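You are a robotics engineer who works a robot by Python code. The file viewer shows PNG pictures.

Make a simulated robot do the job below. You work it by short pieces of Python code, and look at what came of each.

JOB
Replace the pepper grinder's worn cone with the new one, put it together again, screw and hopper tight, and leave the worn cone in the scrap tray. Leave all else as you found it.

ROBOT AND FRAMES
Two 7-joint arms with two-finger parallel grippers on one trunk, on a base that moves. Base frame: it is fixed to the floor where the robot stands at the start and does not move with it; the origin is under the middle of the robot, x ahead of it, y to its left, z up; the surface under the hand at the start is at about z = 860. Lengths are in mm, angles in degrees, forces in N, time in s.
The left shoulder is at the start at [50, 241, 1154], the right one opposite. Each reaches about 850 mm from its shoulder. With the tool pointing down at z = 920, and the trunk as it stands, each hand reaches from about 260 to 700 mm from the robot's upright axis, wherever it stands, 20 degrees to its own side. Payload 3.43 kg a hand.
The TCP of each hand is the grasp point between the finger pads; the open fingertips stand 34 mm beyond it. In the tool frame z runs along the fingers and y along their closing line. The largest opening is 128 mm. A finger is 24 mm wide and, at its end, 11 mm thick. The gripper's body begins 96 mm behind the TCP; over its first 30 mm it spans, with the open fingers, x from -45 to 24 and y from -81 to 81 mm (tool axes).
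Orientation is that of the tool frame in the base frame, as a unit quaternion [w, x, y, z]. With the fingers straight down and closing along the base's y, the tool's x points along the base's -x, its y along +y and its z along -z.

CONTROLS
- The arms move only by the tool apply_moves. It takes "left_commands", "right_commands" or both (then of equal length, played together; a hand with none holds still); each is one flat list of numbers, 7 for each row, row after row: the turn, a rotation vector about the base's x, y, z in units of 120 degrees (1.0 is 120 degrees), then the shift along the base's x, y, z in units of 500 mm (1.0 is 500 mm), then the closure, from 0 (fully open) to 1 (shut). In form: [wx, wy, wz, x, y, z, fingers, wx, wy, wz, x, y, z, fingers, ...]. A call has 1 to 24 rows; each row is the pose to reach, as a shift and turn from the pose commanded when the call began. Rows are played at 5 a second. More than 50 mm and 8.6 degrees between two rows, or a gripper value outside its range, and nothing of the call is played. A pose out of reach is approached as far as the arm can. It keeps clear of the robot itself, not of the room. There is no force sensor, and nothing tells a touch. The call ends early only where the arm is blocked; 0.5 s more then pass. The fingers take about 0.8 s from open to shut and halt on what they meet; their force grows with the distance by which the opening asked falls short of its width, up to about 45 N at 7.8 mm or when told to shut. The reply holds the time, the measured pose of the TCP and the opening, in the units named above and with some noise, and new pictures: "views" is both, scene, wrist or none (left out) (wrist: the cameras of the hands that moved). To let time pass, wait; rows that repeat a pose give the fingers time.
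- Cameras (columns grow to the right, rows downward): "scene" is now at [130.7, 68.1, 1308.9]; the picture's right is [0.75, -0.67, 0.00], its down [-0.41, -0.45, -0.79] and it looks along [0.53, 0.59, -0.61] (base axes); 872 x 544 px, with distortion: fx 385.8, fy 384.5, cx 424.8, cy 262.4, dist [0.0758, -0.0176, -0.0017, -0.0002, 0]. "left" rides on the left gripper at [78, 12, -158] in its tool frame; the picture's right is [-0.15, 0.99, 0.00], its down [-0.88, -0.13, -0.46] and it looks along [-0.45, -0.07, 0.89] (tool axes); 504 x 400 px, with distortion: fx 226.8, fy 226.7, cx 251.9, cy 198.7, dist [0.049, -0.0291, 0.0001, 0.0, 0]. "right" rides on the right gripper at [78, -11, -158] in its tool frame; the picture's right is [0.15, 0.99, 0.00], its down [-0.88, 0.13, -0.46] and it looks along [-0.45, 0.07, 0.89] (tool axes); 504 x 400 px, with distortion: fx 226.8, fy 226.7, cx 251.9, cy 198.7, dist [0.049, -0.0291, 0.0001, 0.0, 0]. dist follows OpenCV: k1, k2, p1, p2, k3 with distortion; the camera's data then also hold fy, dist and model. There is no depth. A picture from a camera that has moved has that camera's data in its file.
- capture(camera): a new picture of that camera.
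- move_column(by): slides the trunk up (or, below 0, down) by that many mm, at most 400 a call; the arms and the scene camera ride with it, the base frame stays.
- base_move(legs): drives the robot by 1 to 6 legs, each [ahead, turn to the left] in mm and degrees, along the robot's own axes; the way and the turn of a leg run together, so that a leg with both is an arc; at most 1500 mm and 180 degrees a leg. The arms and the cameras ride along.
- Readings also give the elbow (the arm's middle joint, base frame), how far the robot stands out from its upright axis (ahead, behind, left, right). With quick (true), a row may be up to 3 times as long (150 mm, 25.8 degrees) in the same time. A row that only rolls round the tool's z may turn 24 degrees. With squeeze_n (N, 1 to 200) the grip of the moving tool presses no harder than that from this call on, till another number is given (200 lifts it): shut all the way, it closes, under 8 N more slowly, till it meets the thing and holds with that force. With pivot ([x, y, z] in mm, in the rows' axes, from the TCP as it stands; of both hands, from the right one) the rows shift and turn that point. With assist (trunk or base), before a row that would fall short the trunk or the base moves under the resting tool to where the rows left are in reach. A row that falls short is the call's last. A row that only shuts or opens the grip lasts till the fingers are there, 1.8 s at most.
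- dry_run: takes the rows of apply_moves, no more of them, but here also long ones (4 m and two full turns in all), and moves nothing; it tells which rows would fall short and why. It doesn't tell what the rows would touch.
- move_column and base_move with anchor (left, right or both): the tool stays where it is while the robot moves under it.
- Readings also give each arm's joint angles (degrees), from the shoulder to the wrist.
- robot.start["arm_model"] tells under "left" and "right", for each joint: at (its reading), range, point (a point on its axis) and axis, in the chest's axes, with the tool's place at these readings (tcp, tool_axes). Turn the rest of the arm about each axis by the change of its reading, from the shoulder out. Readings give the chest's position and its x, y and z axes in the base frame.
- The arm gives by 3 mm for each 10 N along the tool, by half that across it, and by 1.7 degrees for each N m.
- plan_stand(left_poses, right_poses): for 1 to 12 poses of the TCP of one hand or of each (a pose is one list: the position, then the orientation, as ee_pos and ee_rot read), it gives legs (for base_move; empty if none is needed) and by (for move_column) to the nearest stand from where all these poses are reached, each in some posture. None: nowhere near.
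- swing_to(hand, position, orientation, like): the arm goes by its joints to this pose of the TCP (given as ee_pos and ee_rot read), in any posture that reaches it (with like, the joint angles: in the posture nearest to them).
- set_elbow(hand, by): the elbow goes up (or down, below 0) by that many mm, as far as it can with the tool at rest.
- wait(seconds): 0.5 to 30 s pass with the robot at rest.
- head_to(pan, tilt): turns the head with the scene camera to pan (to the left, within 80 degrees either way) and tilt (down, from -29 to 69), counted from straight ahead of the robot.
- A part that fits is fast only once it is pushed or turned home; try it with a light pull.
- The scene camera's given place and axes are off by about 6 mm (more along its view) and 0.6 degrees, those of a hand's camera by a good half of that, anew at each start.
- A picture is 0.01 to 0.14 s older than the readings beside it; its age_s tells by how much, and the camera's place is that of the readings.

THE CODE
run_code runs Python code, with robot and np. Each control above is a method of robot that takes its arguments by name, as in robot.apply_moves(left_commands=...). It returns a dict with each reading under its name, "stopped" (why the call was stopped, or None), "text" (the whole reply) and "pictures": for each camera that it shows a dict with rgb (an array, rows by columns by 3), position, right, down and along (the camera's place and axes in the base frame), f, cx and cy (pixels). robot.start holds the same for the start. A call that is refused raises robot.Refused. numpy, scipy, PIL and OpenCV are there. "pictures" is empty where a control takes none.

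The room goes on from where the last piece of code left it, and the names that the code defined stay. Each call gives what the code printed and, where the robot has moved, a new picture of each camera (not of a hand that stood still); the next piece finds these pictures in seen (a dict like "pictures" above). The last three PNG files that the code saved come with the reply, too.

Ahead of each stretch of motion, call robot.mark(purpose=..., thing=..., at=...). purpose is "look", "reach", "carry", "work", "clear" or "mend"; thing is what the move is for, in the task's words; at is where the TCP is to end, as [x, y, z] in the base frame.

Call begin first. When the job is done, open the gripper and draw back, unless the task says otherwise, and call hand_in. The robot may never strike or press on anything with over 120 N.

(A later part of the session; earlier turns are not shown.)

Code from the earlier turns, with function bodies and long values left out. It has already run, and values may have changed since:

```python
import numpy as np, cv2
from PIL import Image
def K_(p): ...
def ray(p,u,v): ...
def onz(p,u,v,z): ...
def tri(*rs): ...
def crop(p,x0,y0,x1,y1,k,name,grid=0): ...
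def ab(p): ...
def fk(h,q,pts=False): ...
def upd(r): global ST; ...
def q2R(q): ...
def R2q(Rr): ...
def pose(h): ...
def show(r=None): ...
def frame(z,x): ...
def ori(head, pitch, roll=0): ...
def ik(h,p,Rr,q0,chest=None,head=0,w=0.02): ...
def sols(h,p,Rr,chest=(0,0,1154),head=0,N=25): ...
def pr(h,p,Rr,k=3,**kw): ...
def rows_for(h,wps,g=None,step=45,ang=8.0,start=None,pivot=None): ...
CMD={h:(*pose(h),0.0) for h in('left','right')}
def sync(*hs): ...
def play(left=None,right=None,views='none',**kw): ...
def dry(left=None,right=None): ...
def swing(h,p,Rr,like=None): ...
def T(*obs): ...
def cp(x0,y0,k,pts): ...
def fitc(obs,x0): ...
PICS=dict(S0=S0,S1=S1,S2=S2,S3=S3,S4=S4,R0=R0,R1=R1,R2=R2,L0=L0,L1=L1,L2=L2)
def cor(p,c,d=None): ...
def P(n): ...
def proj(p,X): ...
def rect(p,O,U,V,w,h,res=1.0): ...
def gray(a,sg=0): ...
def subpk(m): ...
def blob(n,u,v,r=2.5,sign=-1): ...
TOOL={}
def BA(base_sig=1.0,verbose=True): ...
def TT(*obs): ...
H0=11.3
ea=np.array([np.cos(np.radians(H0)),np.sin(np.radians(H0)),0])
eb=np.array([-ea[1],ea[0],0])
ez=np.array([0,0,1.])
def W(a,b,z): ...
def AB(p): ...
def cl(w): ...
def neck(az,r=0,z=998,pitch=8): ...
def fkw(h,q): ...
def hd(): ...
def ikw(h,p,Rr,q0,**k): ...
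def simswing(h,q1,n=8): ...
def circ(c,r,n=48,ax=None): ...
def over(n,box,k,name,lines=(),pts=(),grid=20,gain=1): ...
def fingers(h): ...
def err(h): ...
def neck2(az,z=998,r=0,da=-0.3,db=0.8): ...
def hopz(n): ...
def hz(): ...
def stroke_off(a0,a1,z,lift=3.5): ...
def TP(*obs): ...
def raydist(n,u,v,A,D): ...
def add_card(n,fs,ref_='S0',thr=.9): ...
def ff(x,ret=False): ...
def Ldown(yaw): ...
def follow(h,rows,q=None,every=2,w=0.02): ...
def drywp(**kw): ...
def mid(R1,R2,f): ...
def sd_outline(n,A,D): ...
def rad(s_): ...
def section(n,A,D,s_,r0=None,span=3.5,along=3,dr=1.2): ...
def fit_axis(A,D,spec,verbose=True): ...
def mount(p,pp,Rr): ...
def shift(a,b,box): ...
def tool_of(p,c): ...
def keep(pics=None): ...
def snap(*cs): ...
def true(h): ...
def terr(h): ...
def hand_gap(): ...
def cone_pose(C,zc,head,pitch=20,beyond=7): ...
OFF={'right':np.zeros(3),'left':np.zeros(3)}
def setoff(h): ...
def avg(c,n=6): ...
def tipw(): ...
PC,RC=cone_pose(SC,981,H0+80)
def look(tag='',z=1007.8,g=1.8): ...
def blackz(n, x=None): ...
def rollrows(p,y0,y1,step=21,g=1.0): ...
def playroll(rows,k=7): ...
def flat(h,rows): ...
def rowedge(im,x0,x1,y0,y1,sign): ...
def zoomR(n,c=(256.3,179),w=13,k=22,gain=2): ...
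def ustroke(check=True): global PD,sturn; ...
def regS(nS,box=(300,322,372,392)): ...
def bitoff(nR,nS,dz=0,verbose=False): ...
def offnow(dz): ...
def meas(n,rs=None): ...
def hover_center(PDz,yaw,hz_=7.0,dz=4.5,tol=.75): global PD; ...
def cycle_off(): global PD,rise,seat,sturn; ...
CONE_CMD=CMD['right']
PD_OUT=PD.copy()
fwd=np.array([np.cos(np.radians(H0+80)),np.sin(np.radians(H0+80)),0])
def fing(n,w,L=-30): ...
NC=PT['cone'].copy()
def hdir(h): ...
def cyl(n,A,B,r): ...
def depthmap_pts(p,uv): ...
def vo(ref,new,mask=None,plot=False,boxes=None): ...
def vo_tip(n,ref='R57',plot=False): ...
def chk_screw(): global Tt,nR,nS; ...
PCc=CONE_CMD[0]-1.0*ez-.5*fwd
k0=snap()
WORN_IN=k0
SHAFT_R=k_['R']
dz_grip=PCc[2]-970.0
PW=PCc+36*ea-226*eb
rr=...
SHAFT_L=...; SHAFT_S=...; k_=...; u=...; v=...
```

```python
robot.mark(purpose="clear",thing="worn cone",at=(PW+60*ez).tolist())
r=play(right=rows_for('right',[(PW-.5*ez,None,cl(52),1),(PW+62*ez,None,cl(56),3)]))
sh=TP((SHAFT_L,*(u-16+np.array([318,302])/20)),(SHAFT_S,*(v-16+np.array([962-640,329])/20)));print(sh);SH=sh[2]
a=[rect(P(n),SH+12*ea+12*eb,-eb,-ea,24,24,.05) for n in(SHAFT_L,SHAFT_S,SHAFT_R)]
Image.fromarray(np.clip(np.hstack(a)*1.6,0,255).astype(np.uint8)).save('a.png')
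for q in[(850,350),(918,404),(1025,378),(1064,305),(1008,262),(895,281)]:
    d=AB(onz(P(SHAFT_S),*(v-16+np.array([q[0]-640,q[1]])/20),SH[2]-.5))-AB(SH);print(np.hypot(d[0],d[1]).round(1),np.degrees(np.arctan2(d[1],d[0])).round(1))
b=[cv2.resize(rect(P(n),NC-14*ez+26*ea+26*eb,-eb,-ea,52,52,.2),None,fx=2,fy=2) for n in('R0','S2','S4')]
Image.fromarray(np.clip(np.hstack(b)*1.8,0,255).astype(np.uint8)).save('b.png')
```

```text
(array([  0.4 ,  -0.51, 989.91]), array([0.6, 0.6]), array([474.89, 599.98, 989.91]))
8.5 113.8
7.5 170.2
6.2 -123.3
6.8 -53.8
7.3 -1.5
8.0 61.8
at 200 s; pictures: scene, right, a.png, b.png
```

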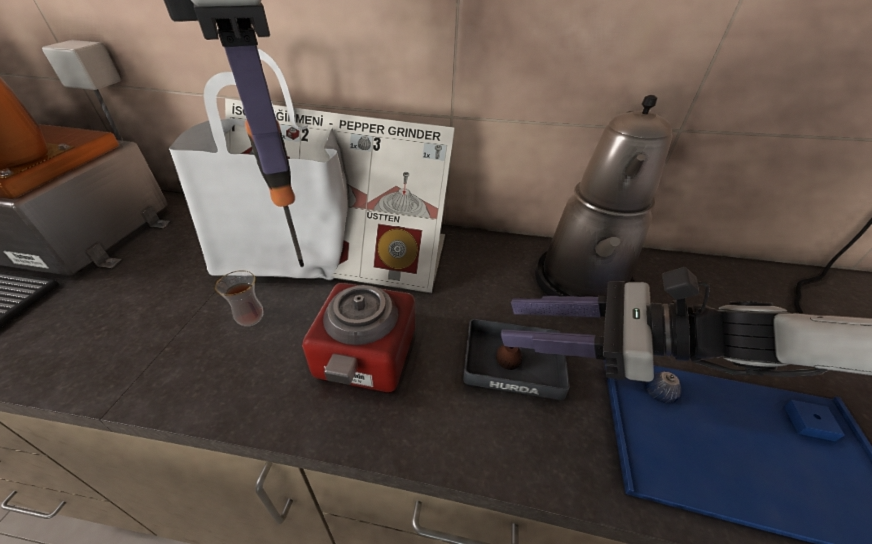

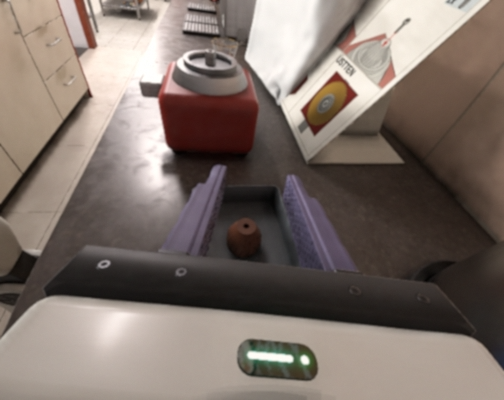

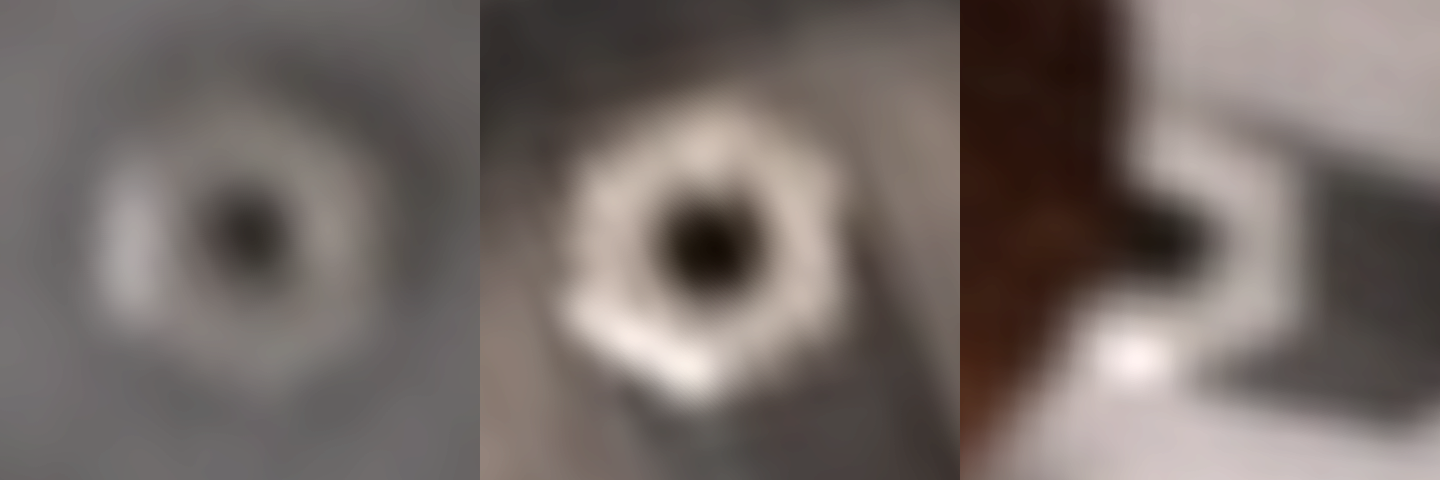

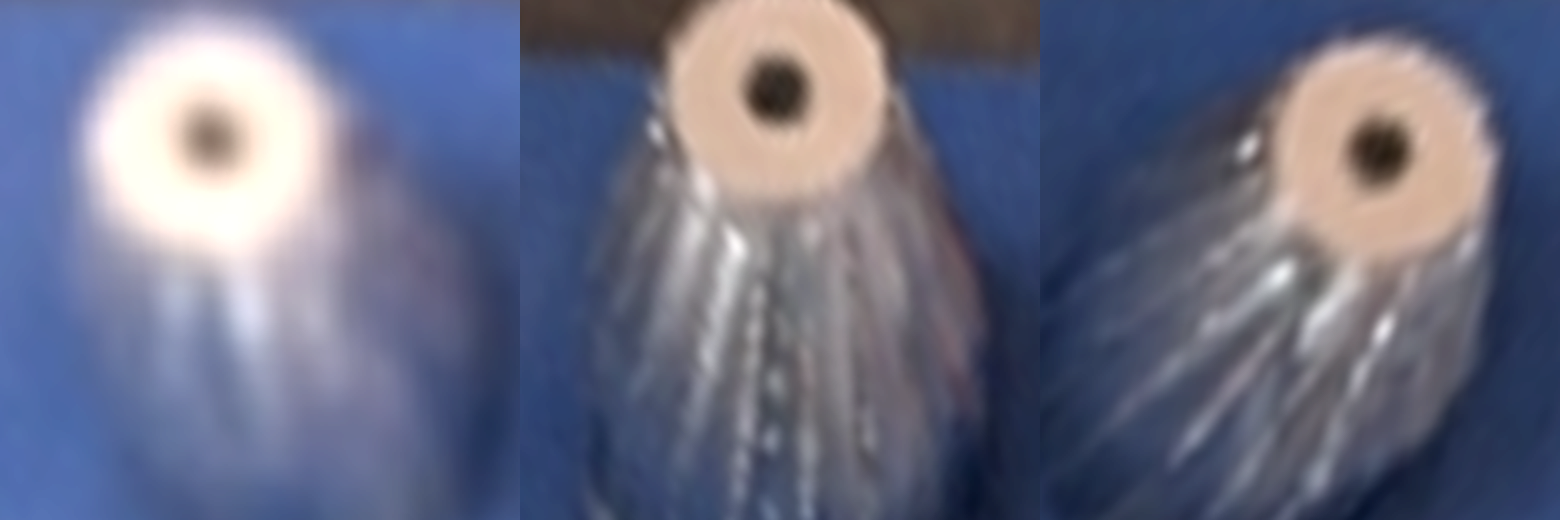

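```python
def cpose(C,ztop,head):   # TCP for a cone whose top centre is at C, ztop
    p,Rr=cone_pose(C,ztop-22.3,H0+head);return p,Rr
for h1 in (25,45):
    pN,RNc=cpose(NC,900,h1)
    wp=[(W(10,-400,975),ori(H0+55,20),cl(58)),(pN+45*ez,RNc,cl(58)),(pN,RNc,cl(54)),(pN+80*ez,RNc,1),(W(0,-200,1045),ori(H0+65,20),1),(*cpose(SH,1035,100),1),(*cpose(SH,1024,100),1),(*cpose(SH,1024,70),1),(*cpose(SH,1024,50),1),(*cpose(SH,1024,38),1),(*cpose(SH,1004,38),1)]
    drywp(right=wp)
```

```text
every row is in reach
right hand would fall short: row 10, 11 (row 10: joint 5 at its end (1 is at the shoulder); short by 5.0 mm and 13.0 degrees; another posture of the arm reaches the last pose; with assist the robot looks for a place from which the rows are in reach)
at 200 s; pictures: scene
```

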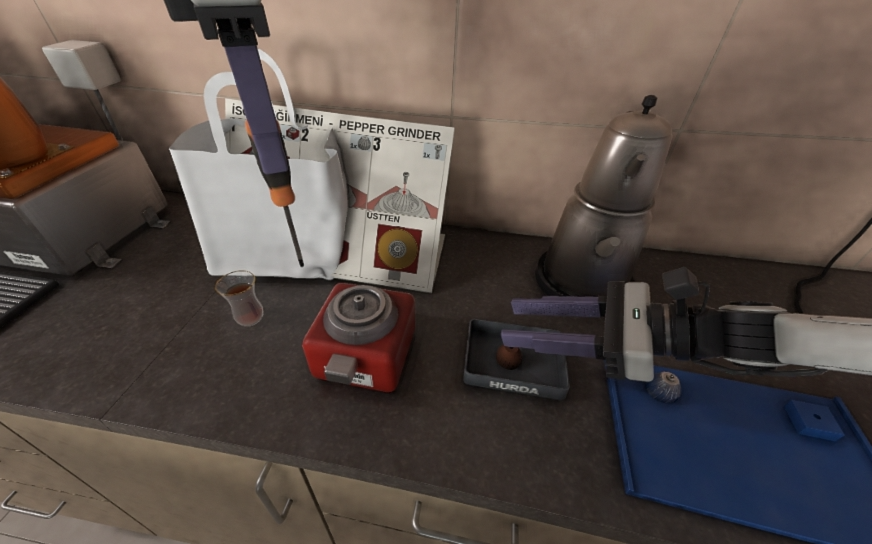

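```python
pN,RNc=cpose(NC,900,25);OFF['right']=-0.2*ea+1.3*eb
robot.mark(purpose="reach",thing="new cone",at=pN.tolist())
o=OFF['right']
rr=rows_for('right',[(W(10,-400,975),ori(H0+55,20),cl(58)),(pN-o+45*ez,RNc,cl(58)),(pN-o+2*ez,RNc,cl(56),3)])
if 'every' in dry(right=rr):
    r=play(right=rr);show();k_=snap();print(AB(TOOL[k_['R']][0])-AB(pN))
    Image.fromarray(np.hstack([zoomR(n,(254,200),w=40,k=8,gain=1.4) for n in(WORN_IN['R'],k_['R'])])).save('c.png')
    over(k_['S'],(635,350,715,420),10,'a.png',fing(k_['R'],56)+[circ(NC,10.3)],grid=10,gain=1.6)
```

```text
every row is in reach
t 203.5 stopped None
left [459.2, 673.4, 1220.8] z [ 0. -0. -1.] x [ 0.72 -0.69  0.  ] w 28.6 q [137.0, 30.7, -127.6, 70.4, 129.4, -95.5, 153.3] elb [168.7, 748.4, 1414.9]
right [572.2, 158.6, 902.6] z [ 0.76  0.56 -0.34] x [0.27 0.2  0.94] w 56.0 q [61.3, 71.3, -104.8, 109.5, -56.9, -25.4, -48.9] elb [254.2, -167.1, 1158.4]
base [2.9, 317.9, 11.3] out [583.0, 280.0, 460.0, 594.0] chest [4.0, 320.7, 1223.0] [-396.0, 5.0]
[-0.65  0.63  2.46]
at 203 s; pictures: scene, right, c.png, a.png
```

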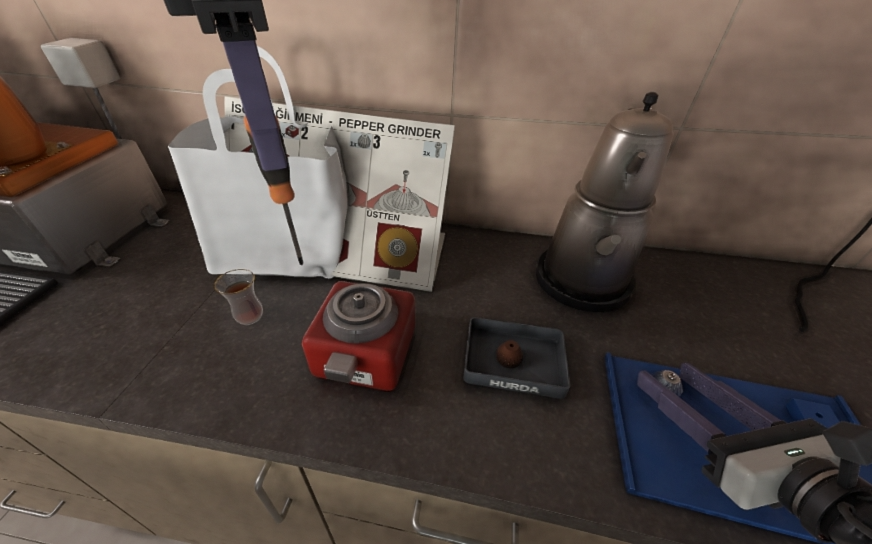

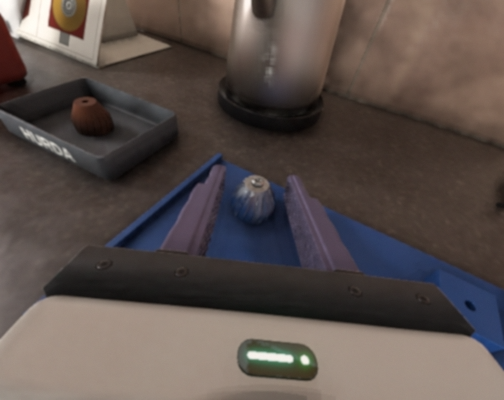

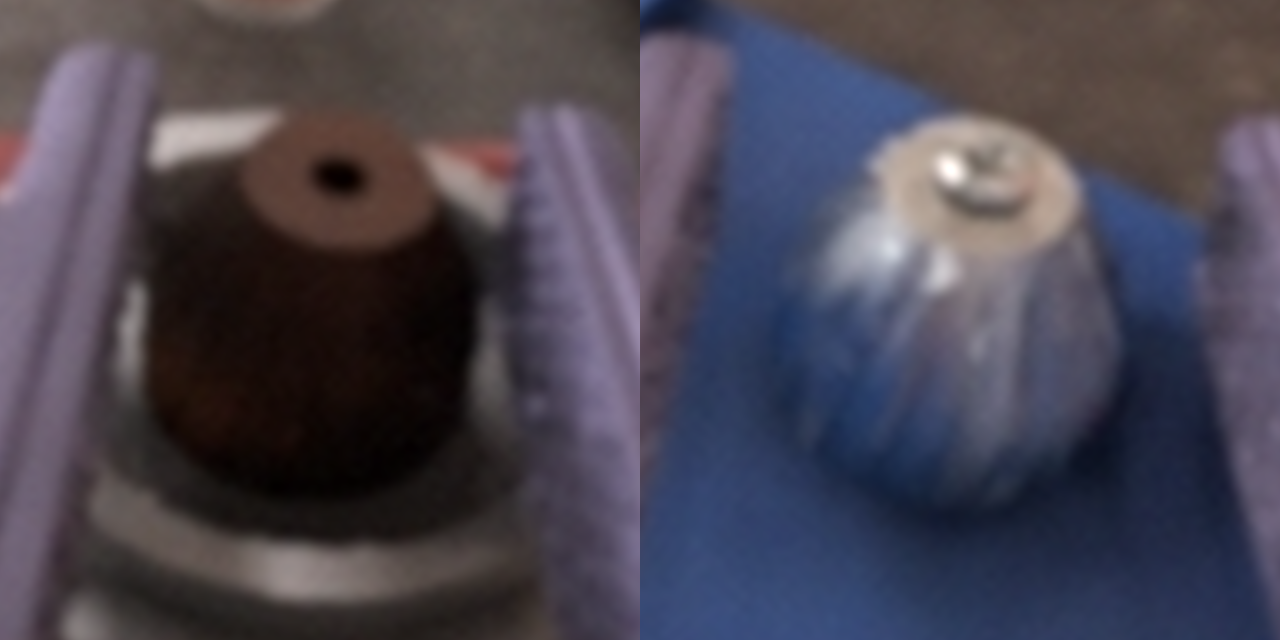

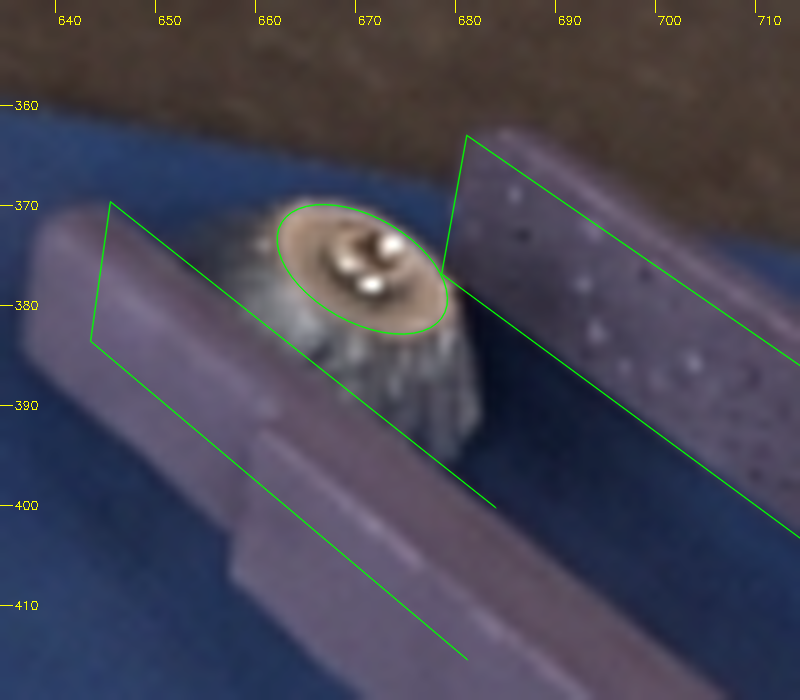

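```python
p,Rr,_=CMD['right'];p=p-1.8*ez+1.5*hdir(H0+25)
r=play(right=rows_for('right',[(p,None,cl(47),1),(None,None,1.0,1)]));NEW_IN=snap();print(terr('right'),AB(TOOL[NEW_IN['R']][0])-AB(pN))
robot.mark(purpose="carry",thing="new cone (onto the shaft)",at=cpose(SH,1004,85)[0].tolist())
pS,RS=cpose(SH,1024+5,85)
rr=rows_for('right',[(p+15*ez,None,1,1),(p+70*ez+15*eb,ori(H0+28,20),1,2),(W(0,-200,1045),ori(H0+62,20),1),(pS-o+22*ez-30*hdir(H0+85),RS,1),(pS-o+12*ez,RS,1,2),(pS-o,RS,1,2)])
if 'every' in dry(right=rr):
    r=play(right=rr);show();nR=avg('right',4);nS=avg('scene',4);nL=avg('left',4);print(AB(TOOL[nR][0])-AB(pS))
    Image.fromarray(np.hstack([zoomR(n,(254,205),w=40,k=8,gain=1.4) for n in(NEW_IN['R'],nR)])).save('c.png')
    CT=np.r_[SH[:2],1029]
    over(nS,(325,260,395,330),11,'a.png',[circ(CT,10.3),circ(CT-34*ez,20),circ(np.r_[SH[:2],979.6],36.75),circ(CT+3.3*ez,2)],grid=10,gain=1.5)
    over(nL,(240,60,310,130),11,'b.png',[circ(CT,10.3),circ(CT-20*ez,20.5),circ(np.r_[SH[:2],979.6],36.75),circ(CT+3.3*ez,2)],grid=10,gain=1.8)
```

```text
(array([-0.8,  1.1,  0.4]), array([-0.14, -0.1 , -0.29]), 40.0) [0.74 0.44 0.55]
every row is in reach
t 208.7 stopped None
left [459.3, 673.5, 1220.7] z [ 0. -0. -1.] x [ 0.72 -0.69  0.  ] w 28.6 q [137.0, 30.7, -127.6, 70.4, 129.4, -95.5, 153.3] elb [168.7, 748.4, 1414.9]
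right [477.4, 579.6, 1030.2] z [-0.1   0.94 -0.34] x [-0.04  0.34  0.94] w 40.0 q [83.9, 16.6, -102.1, 79.7, -22.0, 20.3, -77.7] elb [407.9, 81.8, 1186.4]
base [2.9, 318.0, 11.3] out [583.0, 280.0, 460.0, 377.0] chest [4.1, 320.8, 1223.0] [-396.0, 5.0]
[0.7  0.05 1.48]
at 209 s; pictures: scene, right, c.png, a.png, b.png
```

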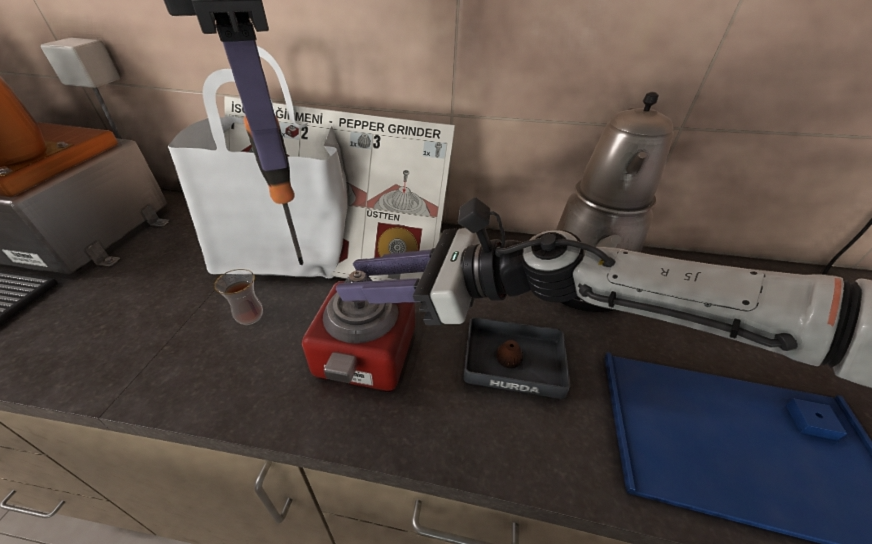

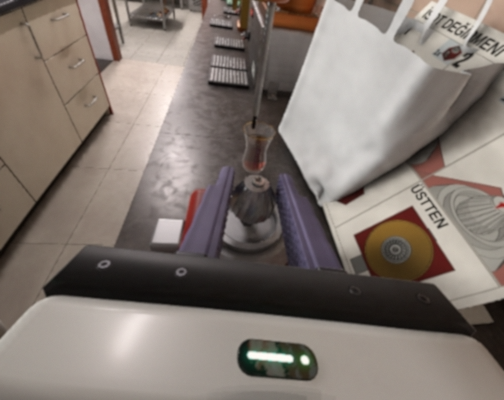

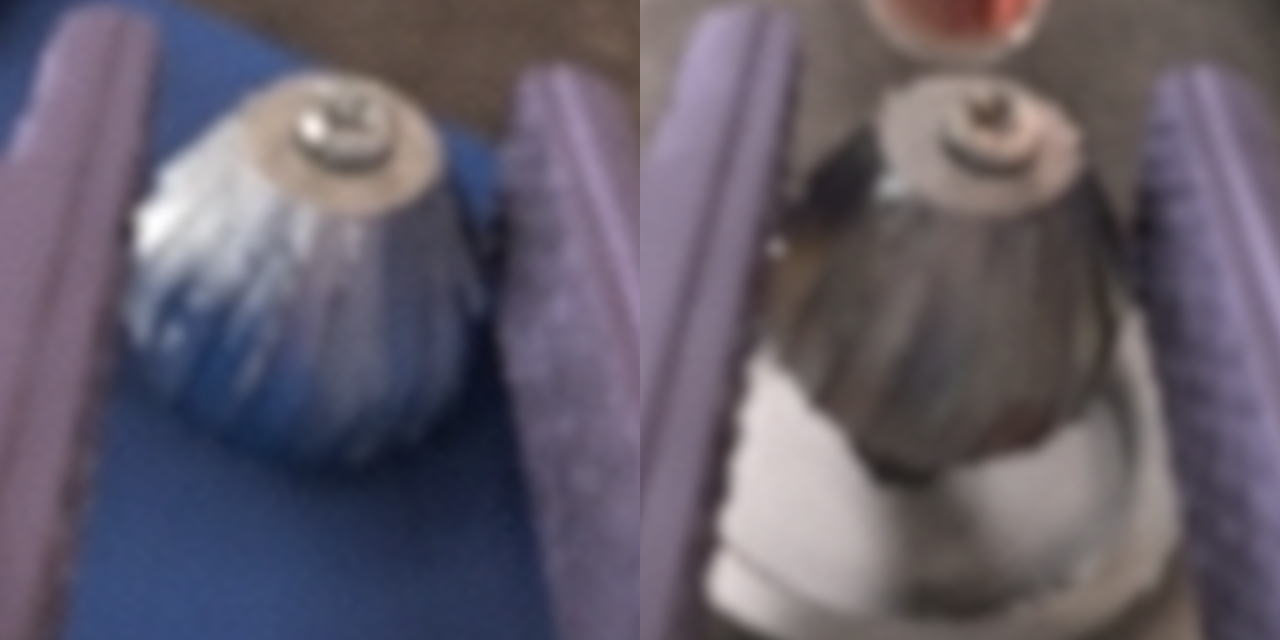

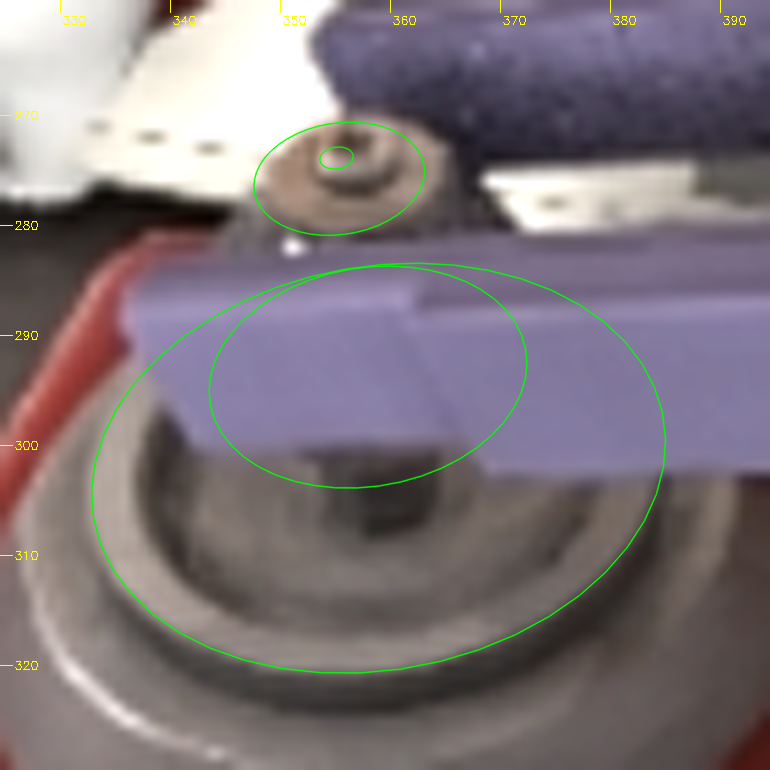

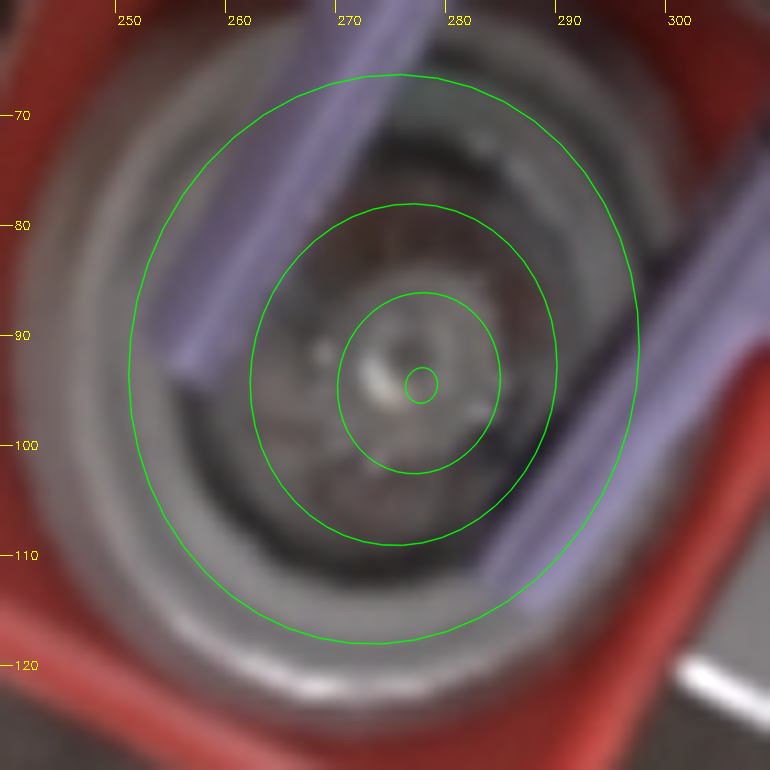

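```python
obsL=u-16+np.array([318,302])/20;obsS=v-16+np.array([962-640,329])/20
def anchored(ref,obs,new,box):
    p=P(ref);d0=obs-proj(p,SH)[0];d=shift(PICS[ref]['rgb'],PICS[new]['rgb'],box);q=dict(p,rgb=PICS[new]['rgb']);q['cx']+=d0[0]+d[0];q['cy']+=d0[1]+d[1];return q
def views(nL,nS):
    return anchored(SHAFT_L,obsL,nL,(222,108,325,146)),anchored(SHAFT_S,obsS,nS,(300,322,372,392))
def topview(qs,z,w=24,res=.1,gain=(1.9,1.5,1.5),name='a.png',rr=(10.3,4.9)):
    ims=[]
    for q,g in zip(qs,gain):
        C=np.r_[SH[:2],z];a=np.clip(rect(q,C+w*ea+w*eb,-eb,-ea,2*w,2*w,res)*g,0,255).astype(np.uint8);c=int(round(w/res))
        for r_ in rr: cv2.circle(a,(c,c),int(r_/res),(0,255,0),1,cv2.LINE_AA)
        cv2.line(a,(c-8,c),(c+8,c),(0,255,255),1);cv2.line(a,(c,c-8),(c,c+8),(0,255,255),1);ims.append(a)
    Image.fromarray(np.hstack(ims)).save(name)
qL,qS=views(nL,nS);topview((qL,qS),1030.3,w=18,res=.06)
```

```text
at 209 s; pictures: a.png
```

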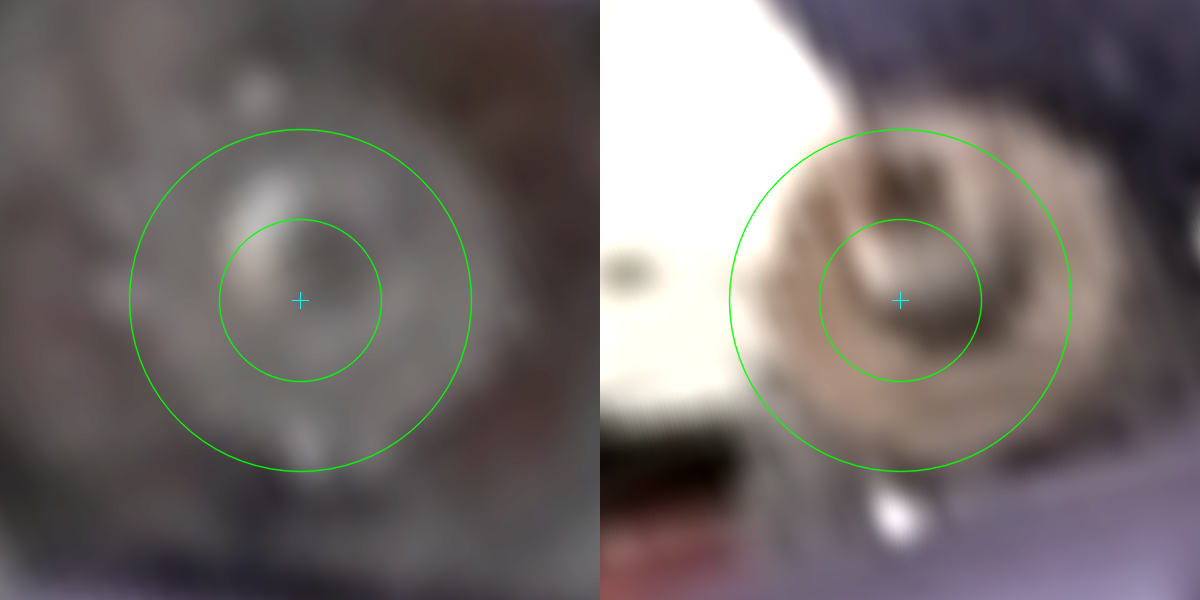

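```python
def chk_cone(z):
    global nR,nS,nL,qL,qS
    nR=avg('right',3);nS=avg('scene',4);nL=avg('left',4);qL,qS=views(nL,nS);topview((qL,qS),z,w=18,res=.06)
    print('tcp',AB(TOOL[nR][0]),'cmd',AB(CMD['right'][0]),terr('right'))
    Image.fromarray(zoomR(nR,(254,208),w=40,k=8,gain=1.5)).save('b.png')
p,Rr,_=CMD['right']
r=play(right=rows_for('right',[(p-1.8*ea+1.8*eb-4*ez,None,1,2)]));chk_cone(1026)
```

```text
tcp [  -2.47  -18.85 1025.46] cmd [  -3.02  -20.77 1025.6 ] (array([ 0.5,  1.9, -0.1]), array([-0.04, -0.2 , -0.45]), 40.0)
at 209 s; pictures: scene, right, a.png, b.png
```

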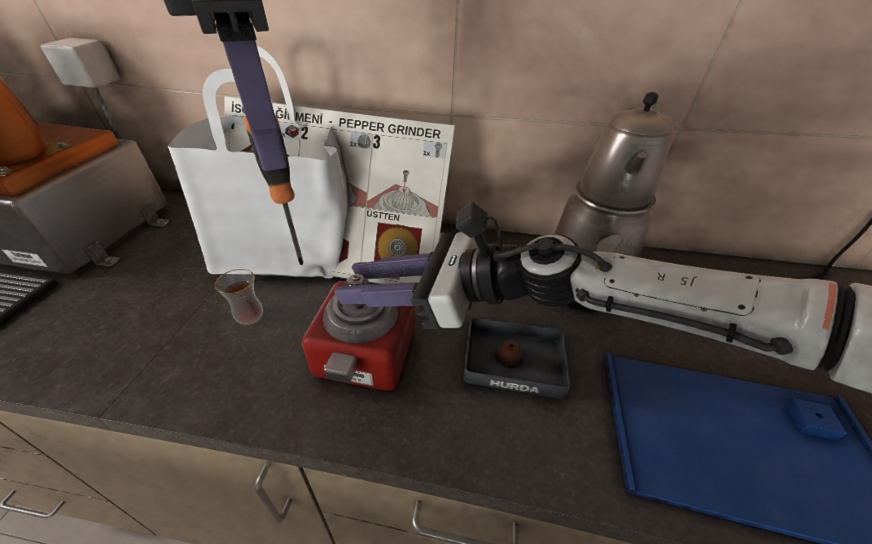

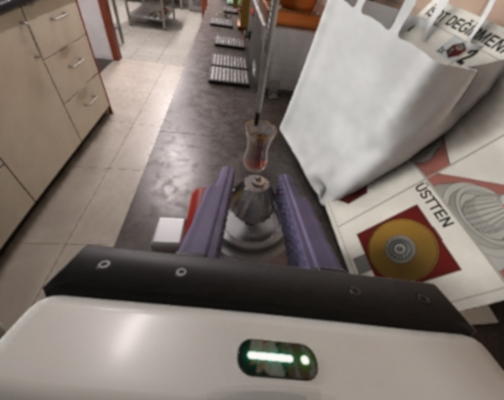

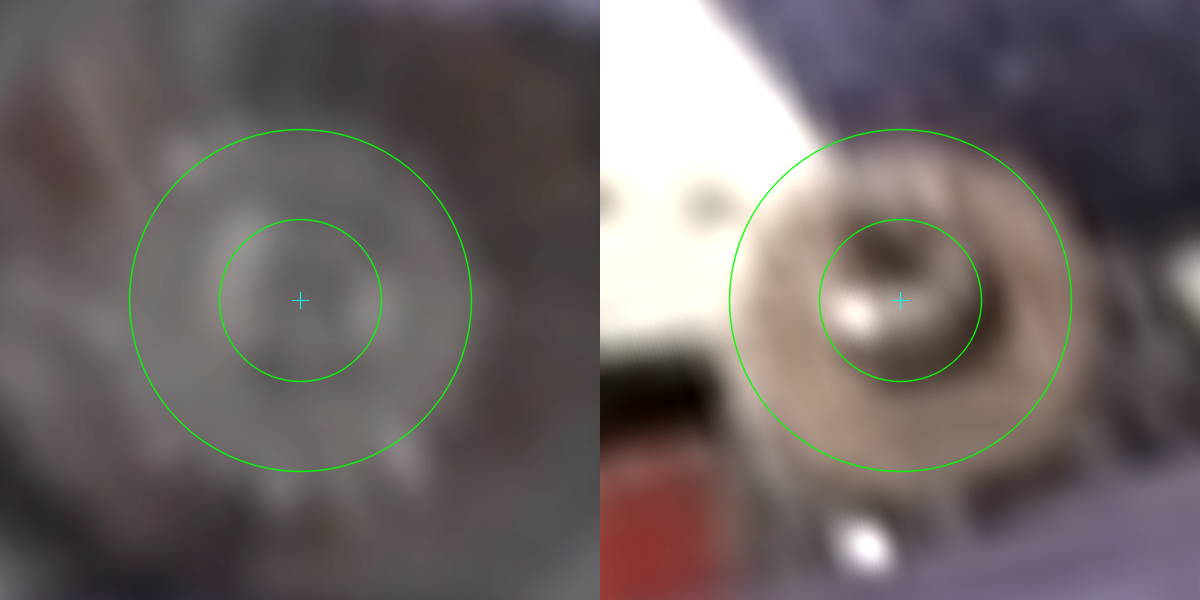

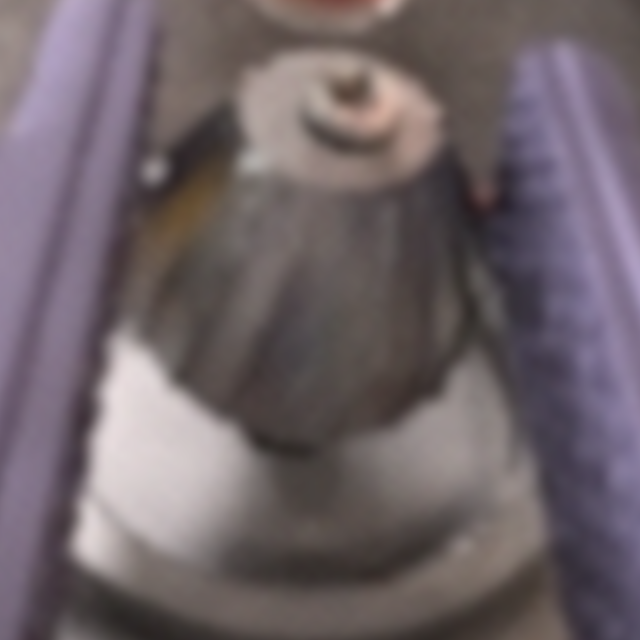

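```python
robot.mark(purpose="work",thing="new cone (seat it on the hexagon)",at=cpose(SH,1004,85)[0].tolist())
p,Rr,_=CMD['right'];CC=p+20.8*hdir(H0+85);CC[2]=0   # commanded pivot
r=play(right=rows_for('right',[(p-3.8*ez,None,1,3)]));chk_cone(1021.2)
```

```text
tcp [  -3.02  -19.76 1022.77] cmd [  -3.02  -20.77 1021.8 ] (array([-0.,  1.,  1.]), array([-0.04, -0.22, -0.54]), 40.0)
at 210 s; pictures: scene, right, a.png, b.png
```

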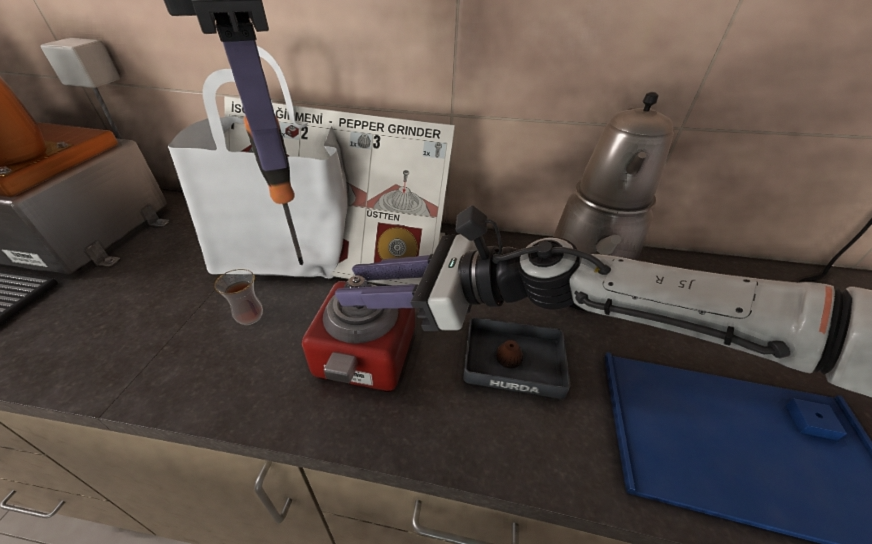

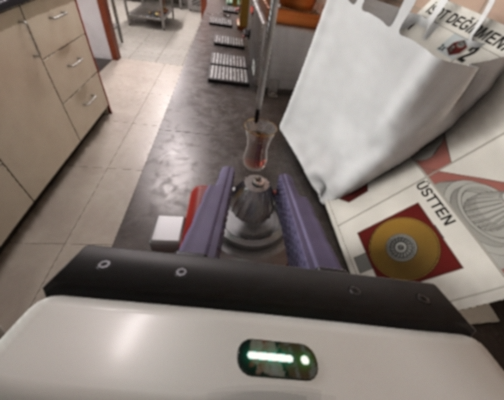

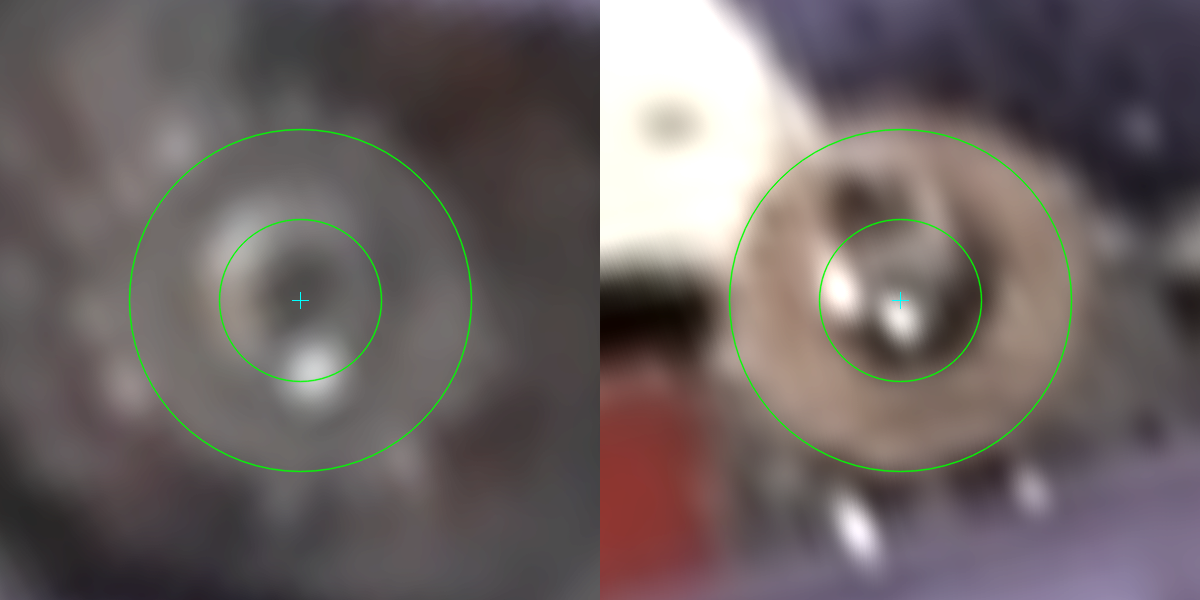

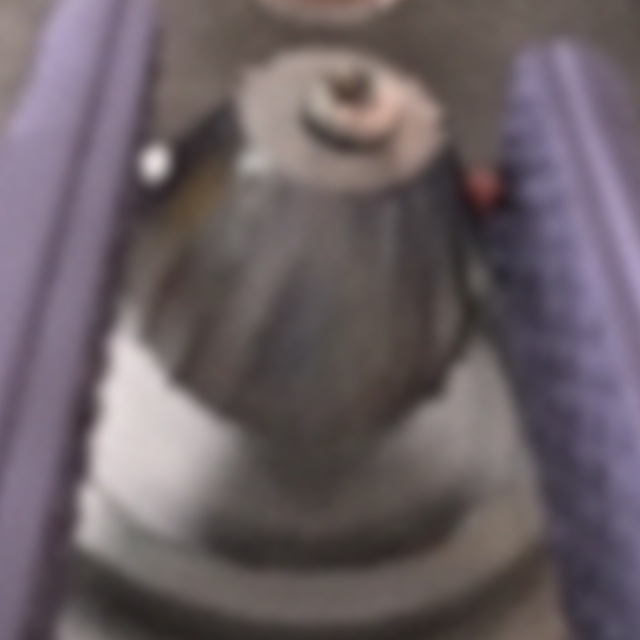

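```python
p,Rr,_=CMD['right']
r=play(right=rows_for('right',[(p-3*ez,None,1,2)]));chk_cone(1018.7)
```

```text
tcp [  -2.06  -20.02 1018.89] cmd [  -3.02  -20.77 1018.8 ] (array([1. , 0.8, 0.1]), array([ 0.01, -0.25, -0.56]), 40.0)
at 211 s; pictures: scene, right, a.png, b.png
```

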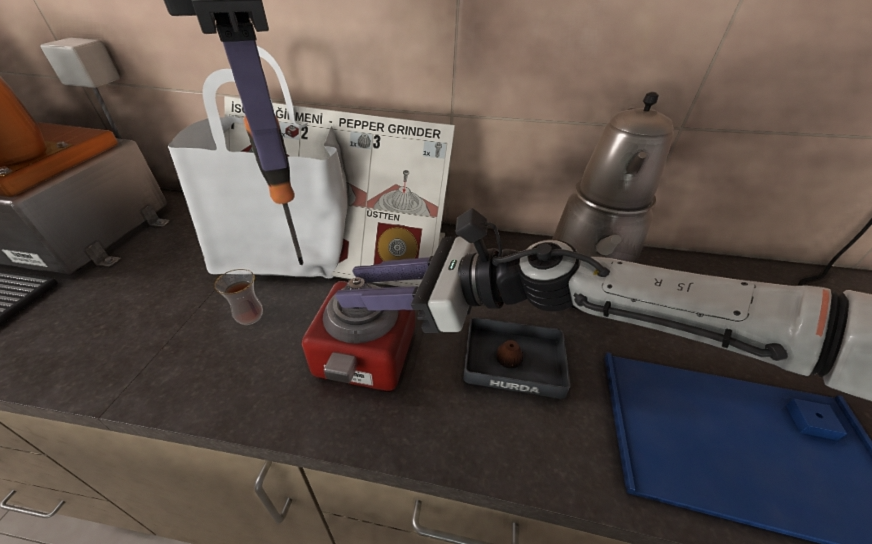

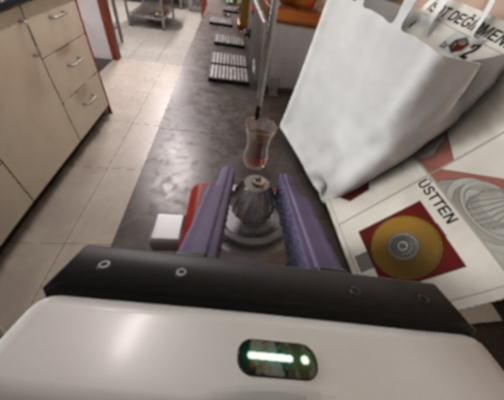

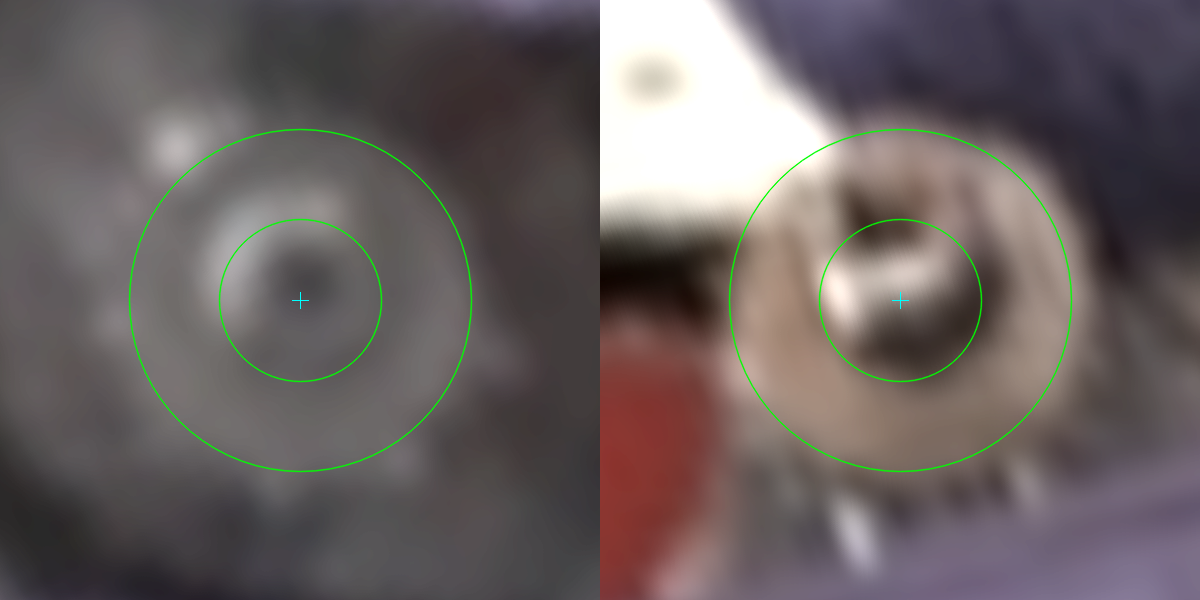

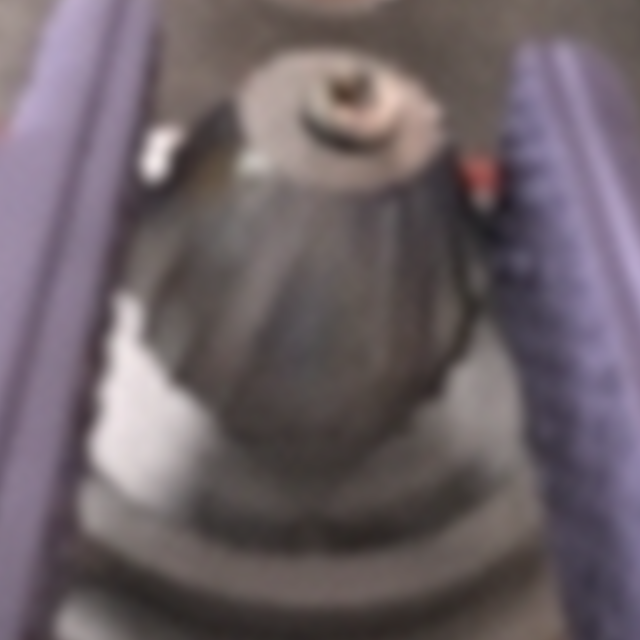

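```python
p,Rr,_=CMD['right']
r=play(right=rows_for('right',[(p-7*ez,None,1,2)]));e=terr('right');print(e)
if e[0][2]<2.5:
    r=play(right=rows_for('right',[(p-13*ez,None,1,2),(p-16.5*ez,None,1,2)]))
chk_cone(1004)
```

```text
(array([0.6, 0.7, 0.9]), array([ 0.04, -0.32, -0.65]), 40.0)
tcp [  -2.51  -18.45 1005.73] cmd [  -3.02  -20.77 1002.3 ] (array([0.5, 2.3, 3.4]), array([ 0.17, -0.25, -0.29]), 40.0)
at 213 s; pictures: scene, right, a.png, b.png
```

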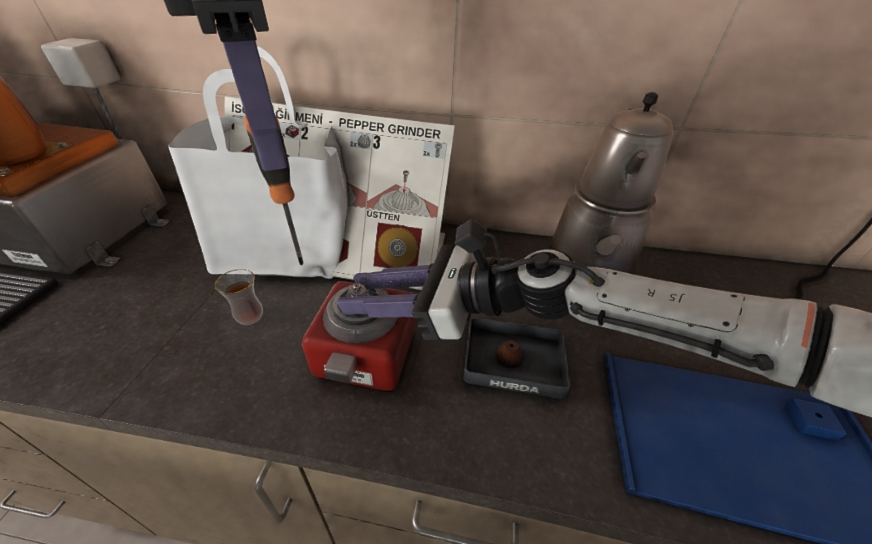

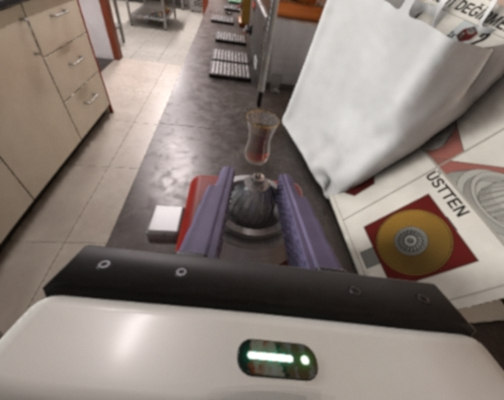

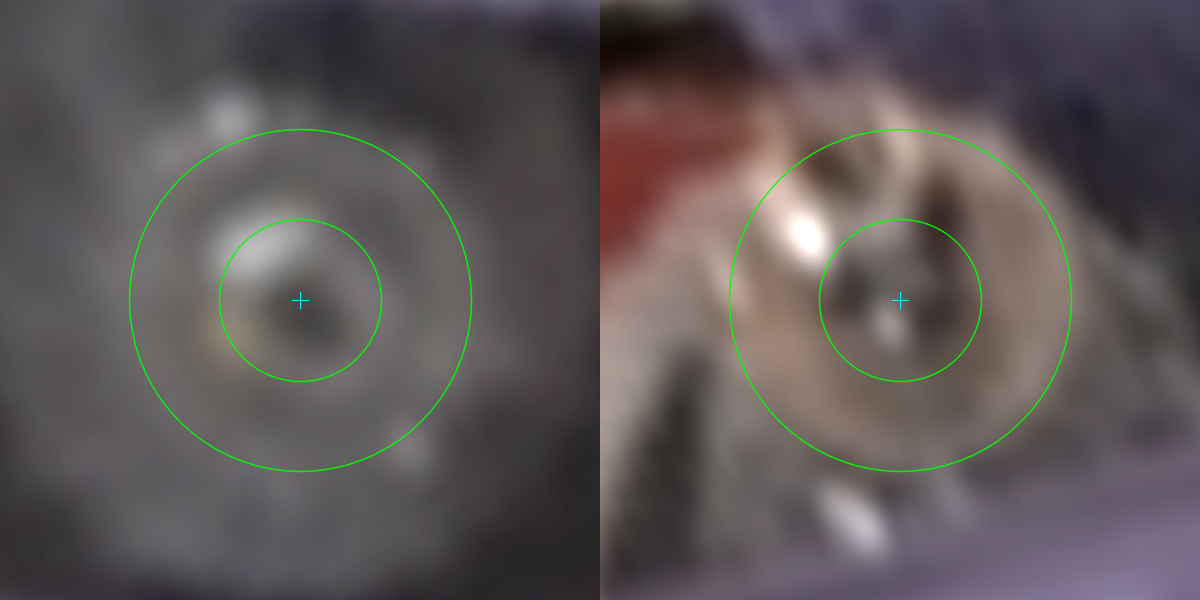

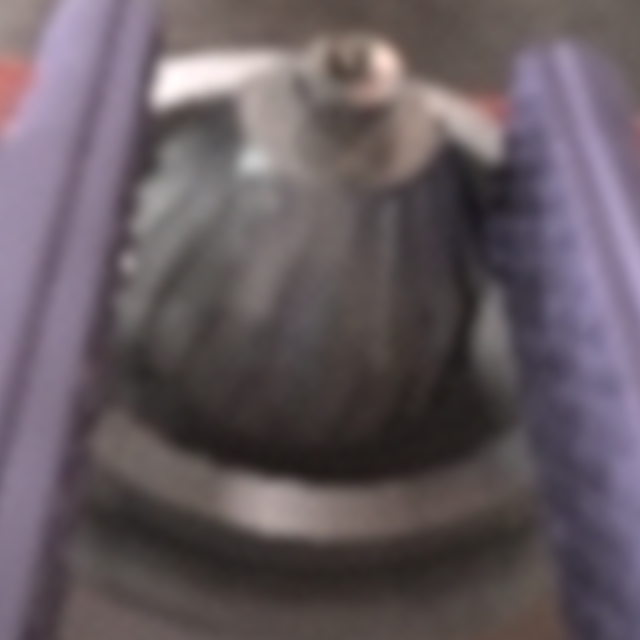

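```python
robot.mark(purpose="reach",thing="screw (bit into its head)",at=PD_OUT.tolist())
p,Rr,_=CMD['right'];PD=PD_OUT.copy()
r=play(left=rows_for('left',[(PD+28*ez+15*eb,Ldown(300),1.0,2),(PD+18*ez,Ldown(300),1.0,1),(PD+11*ez,Ldown(300),1.0,1)]),right=rows_for('right',[(p+1.3*ez,None,1.0,1)]))
nR=avg('right',6);nS=avg('scene',4);print(nR,nS,terr('left'),terr('right'))
a=zoomR(nR,(258,173),w=20,k=16,gain=1.5);b=zoomR(nS,(356,282),w=20,k=16,gain=1.5);Image.fromarray(np.hstack([a,b])).save('a.png')
topview((anchored(SHAFT_S,obsS,'S51',(300,322,372,392)),anchored(SHAFT_S,obsS,nS,(300,322,372,392))),1004,w=18,res=.06,name='b.png',gain=(2,1.5))
```

```text
R75 S70 (array([-0.3,  0.4, -0. ]), array([-0.03, -0.16, -0.02]), 28.6) (array([1.9, 0.6, 2. ]), array([ 0.04, -0.18, -0.1 ]), 40.0)
at 214 s; pictures: scene, left, a.png, b.png
```

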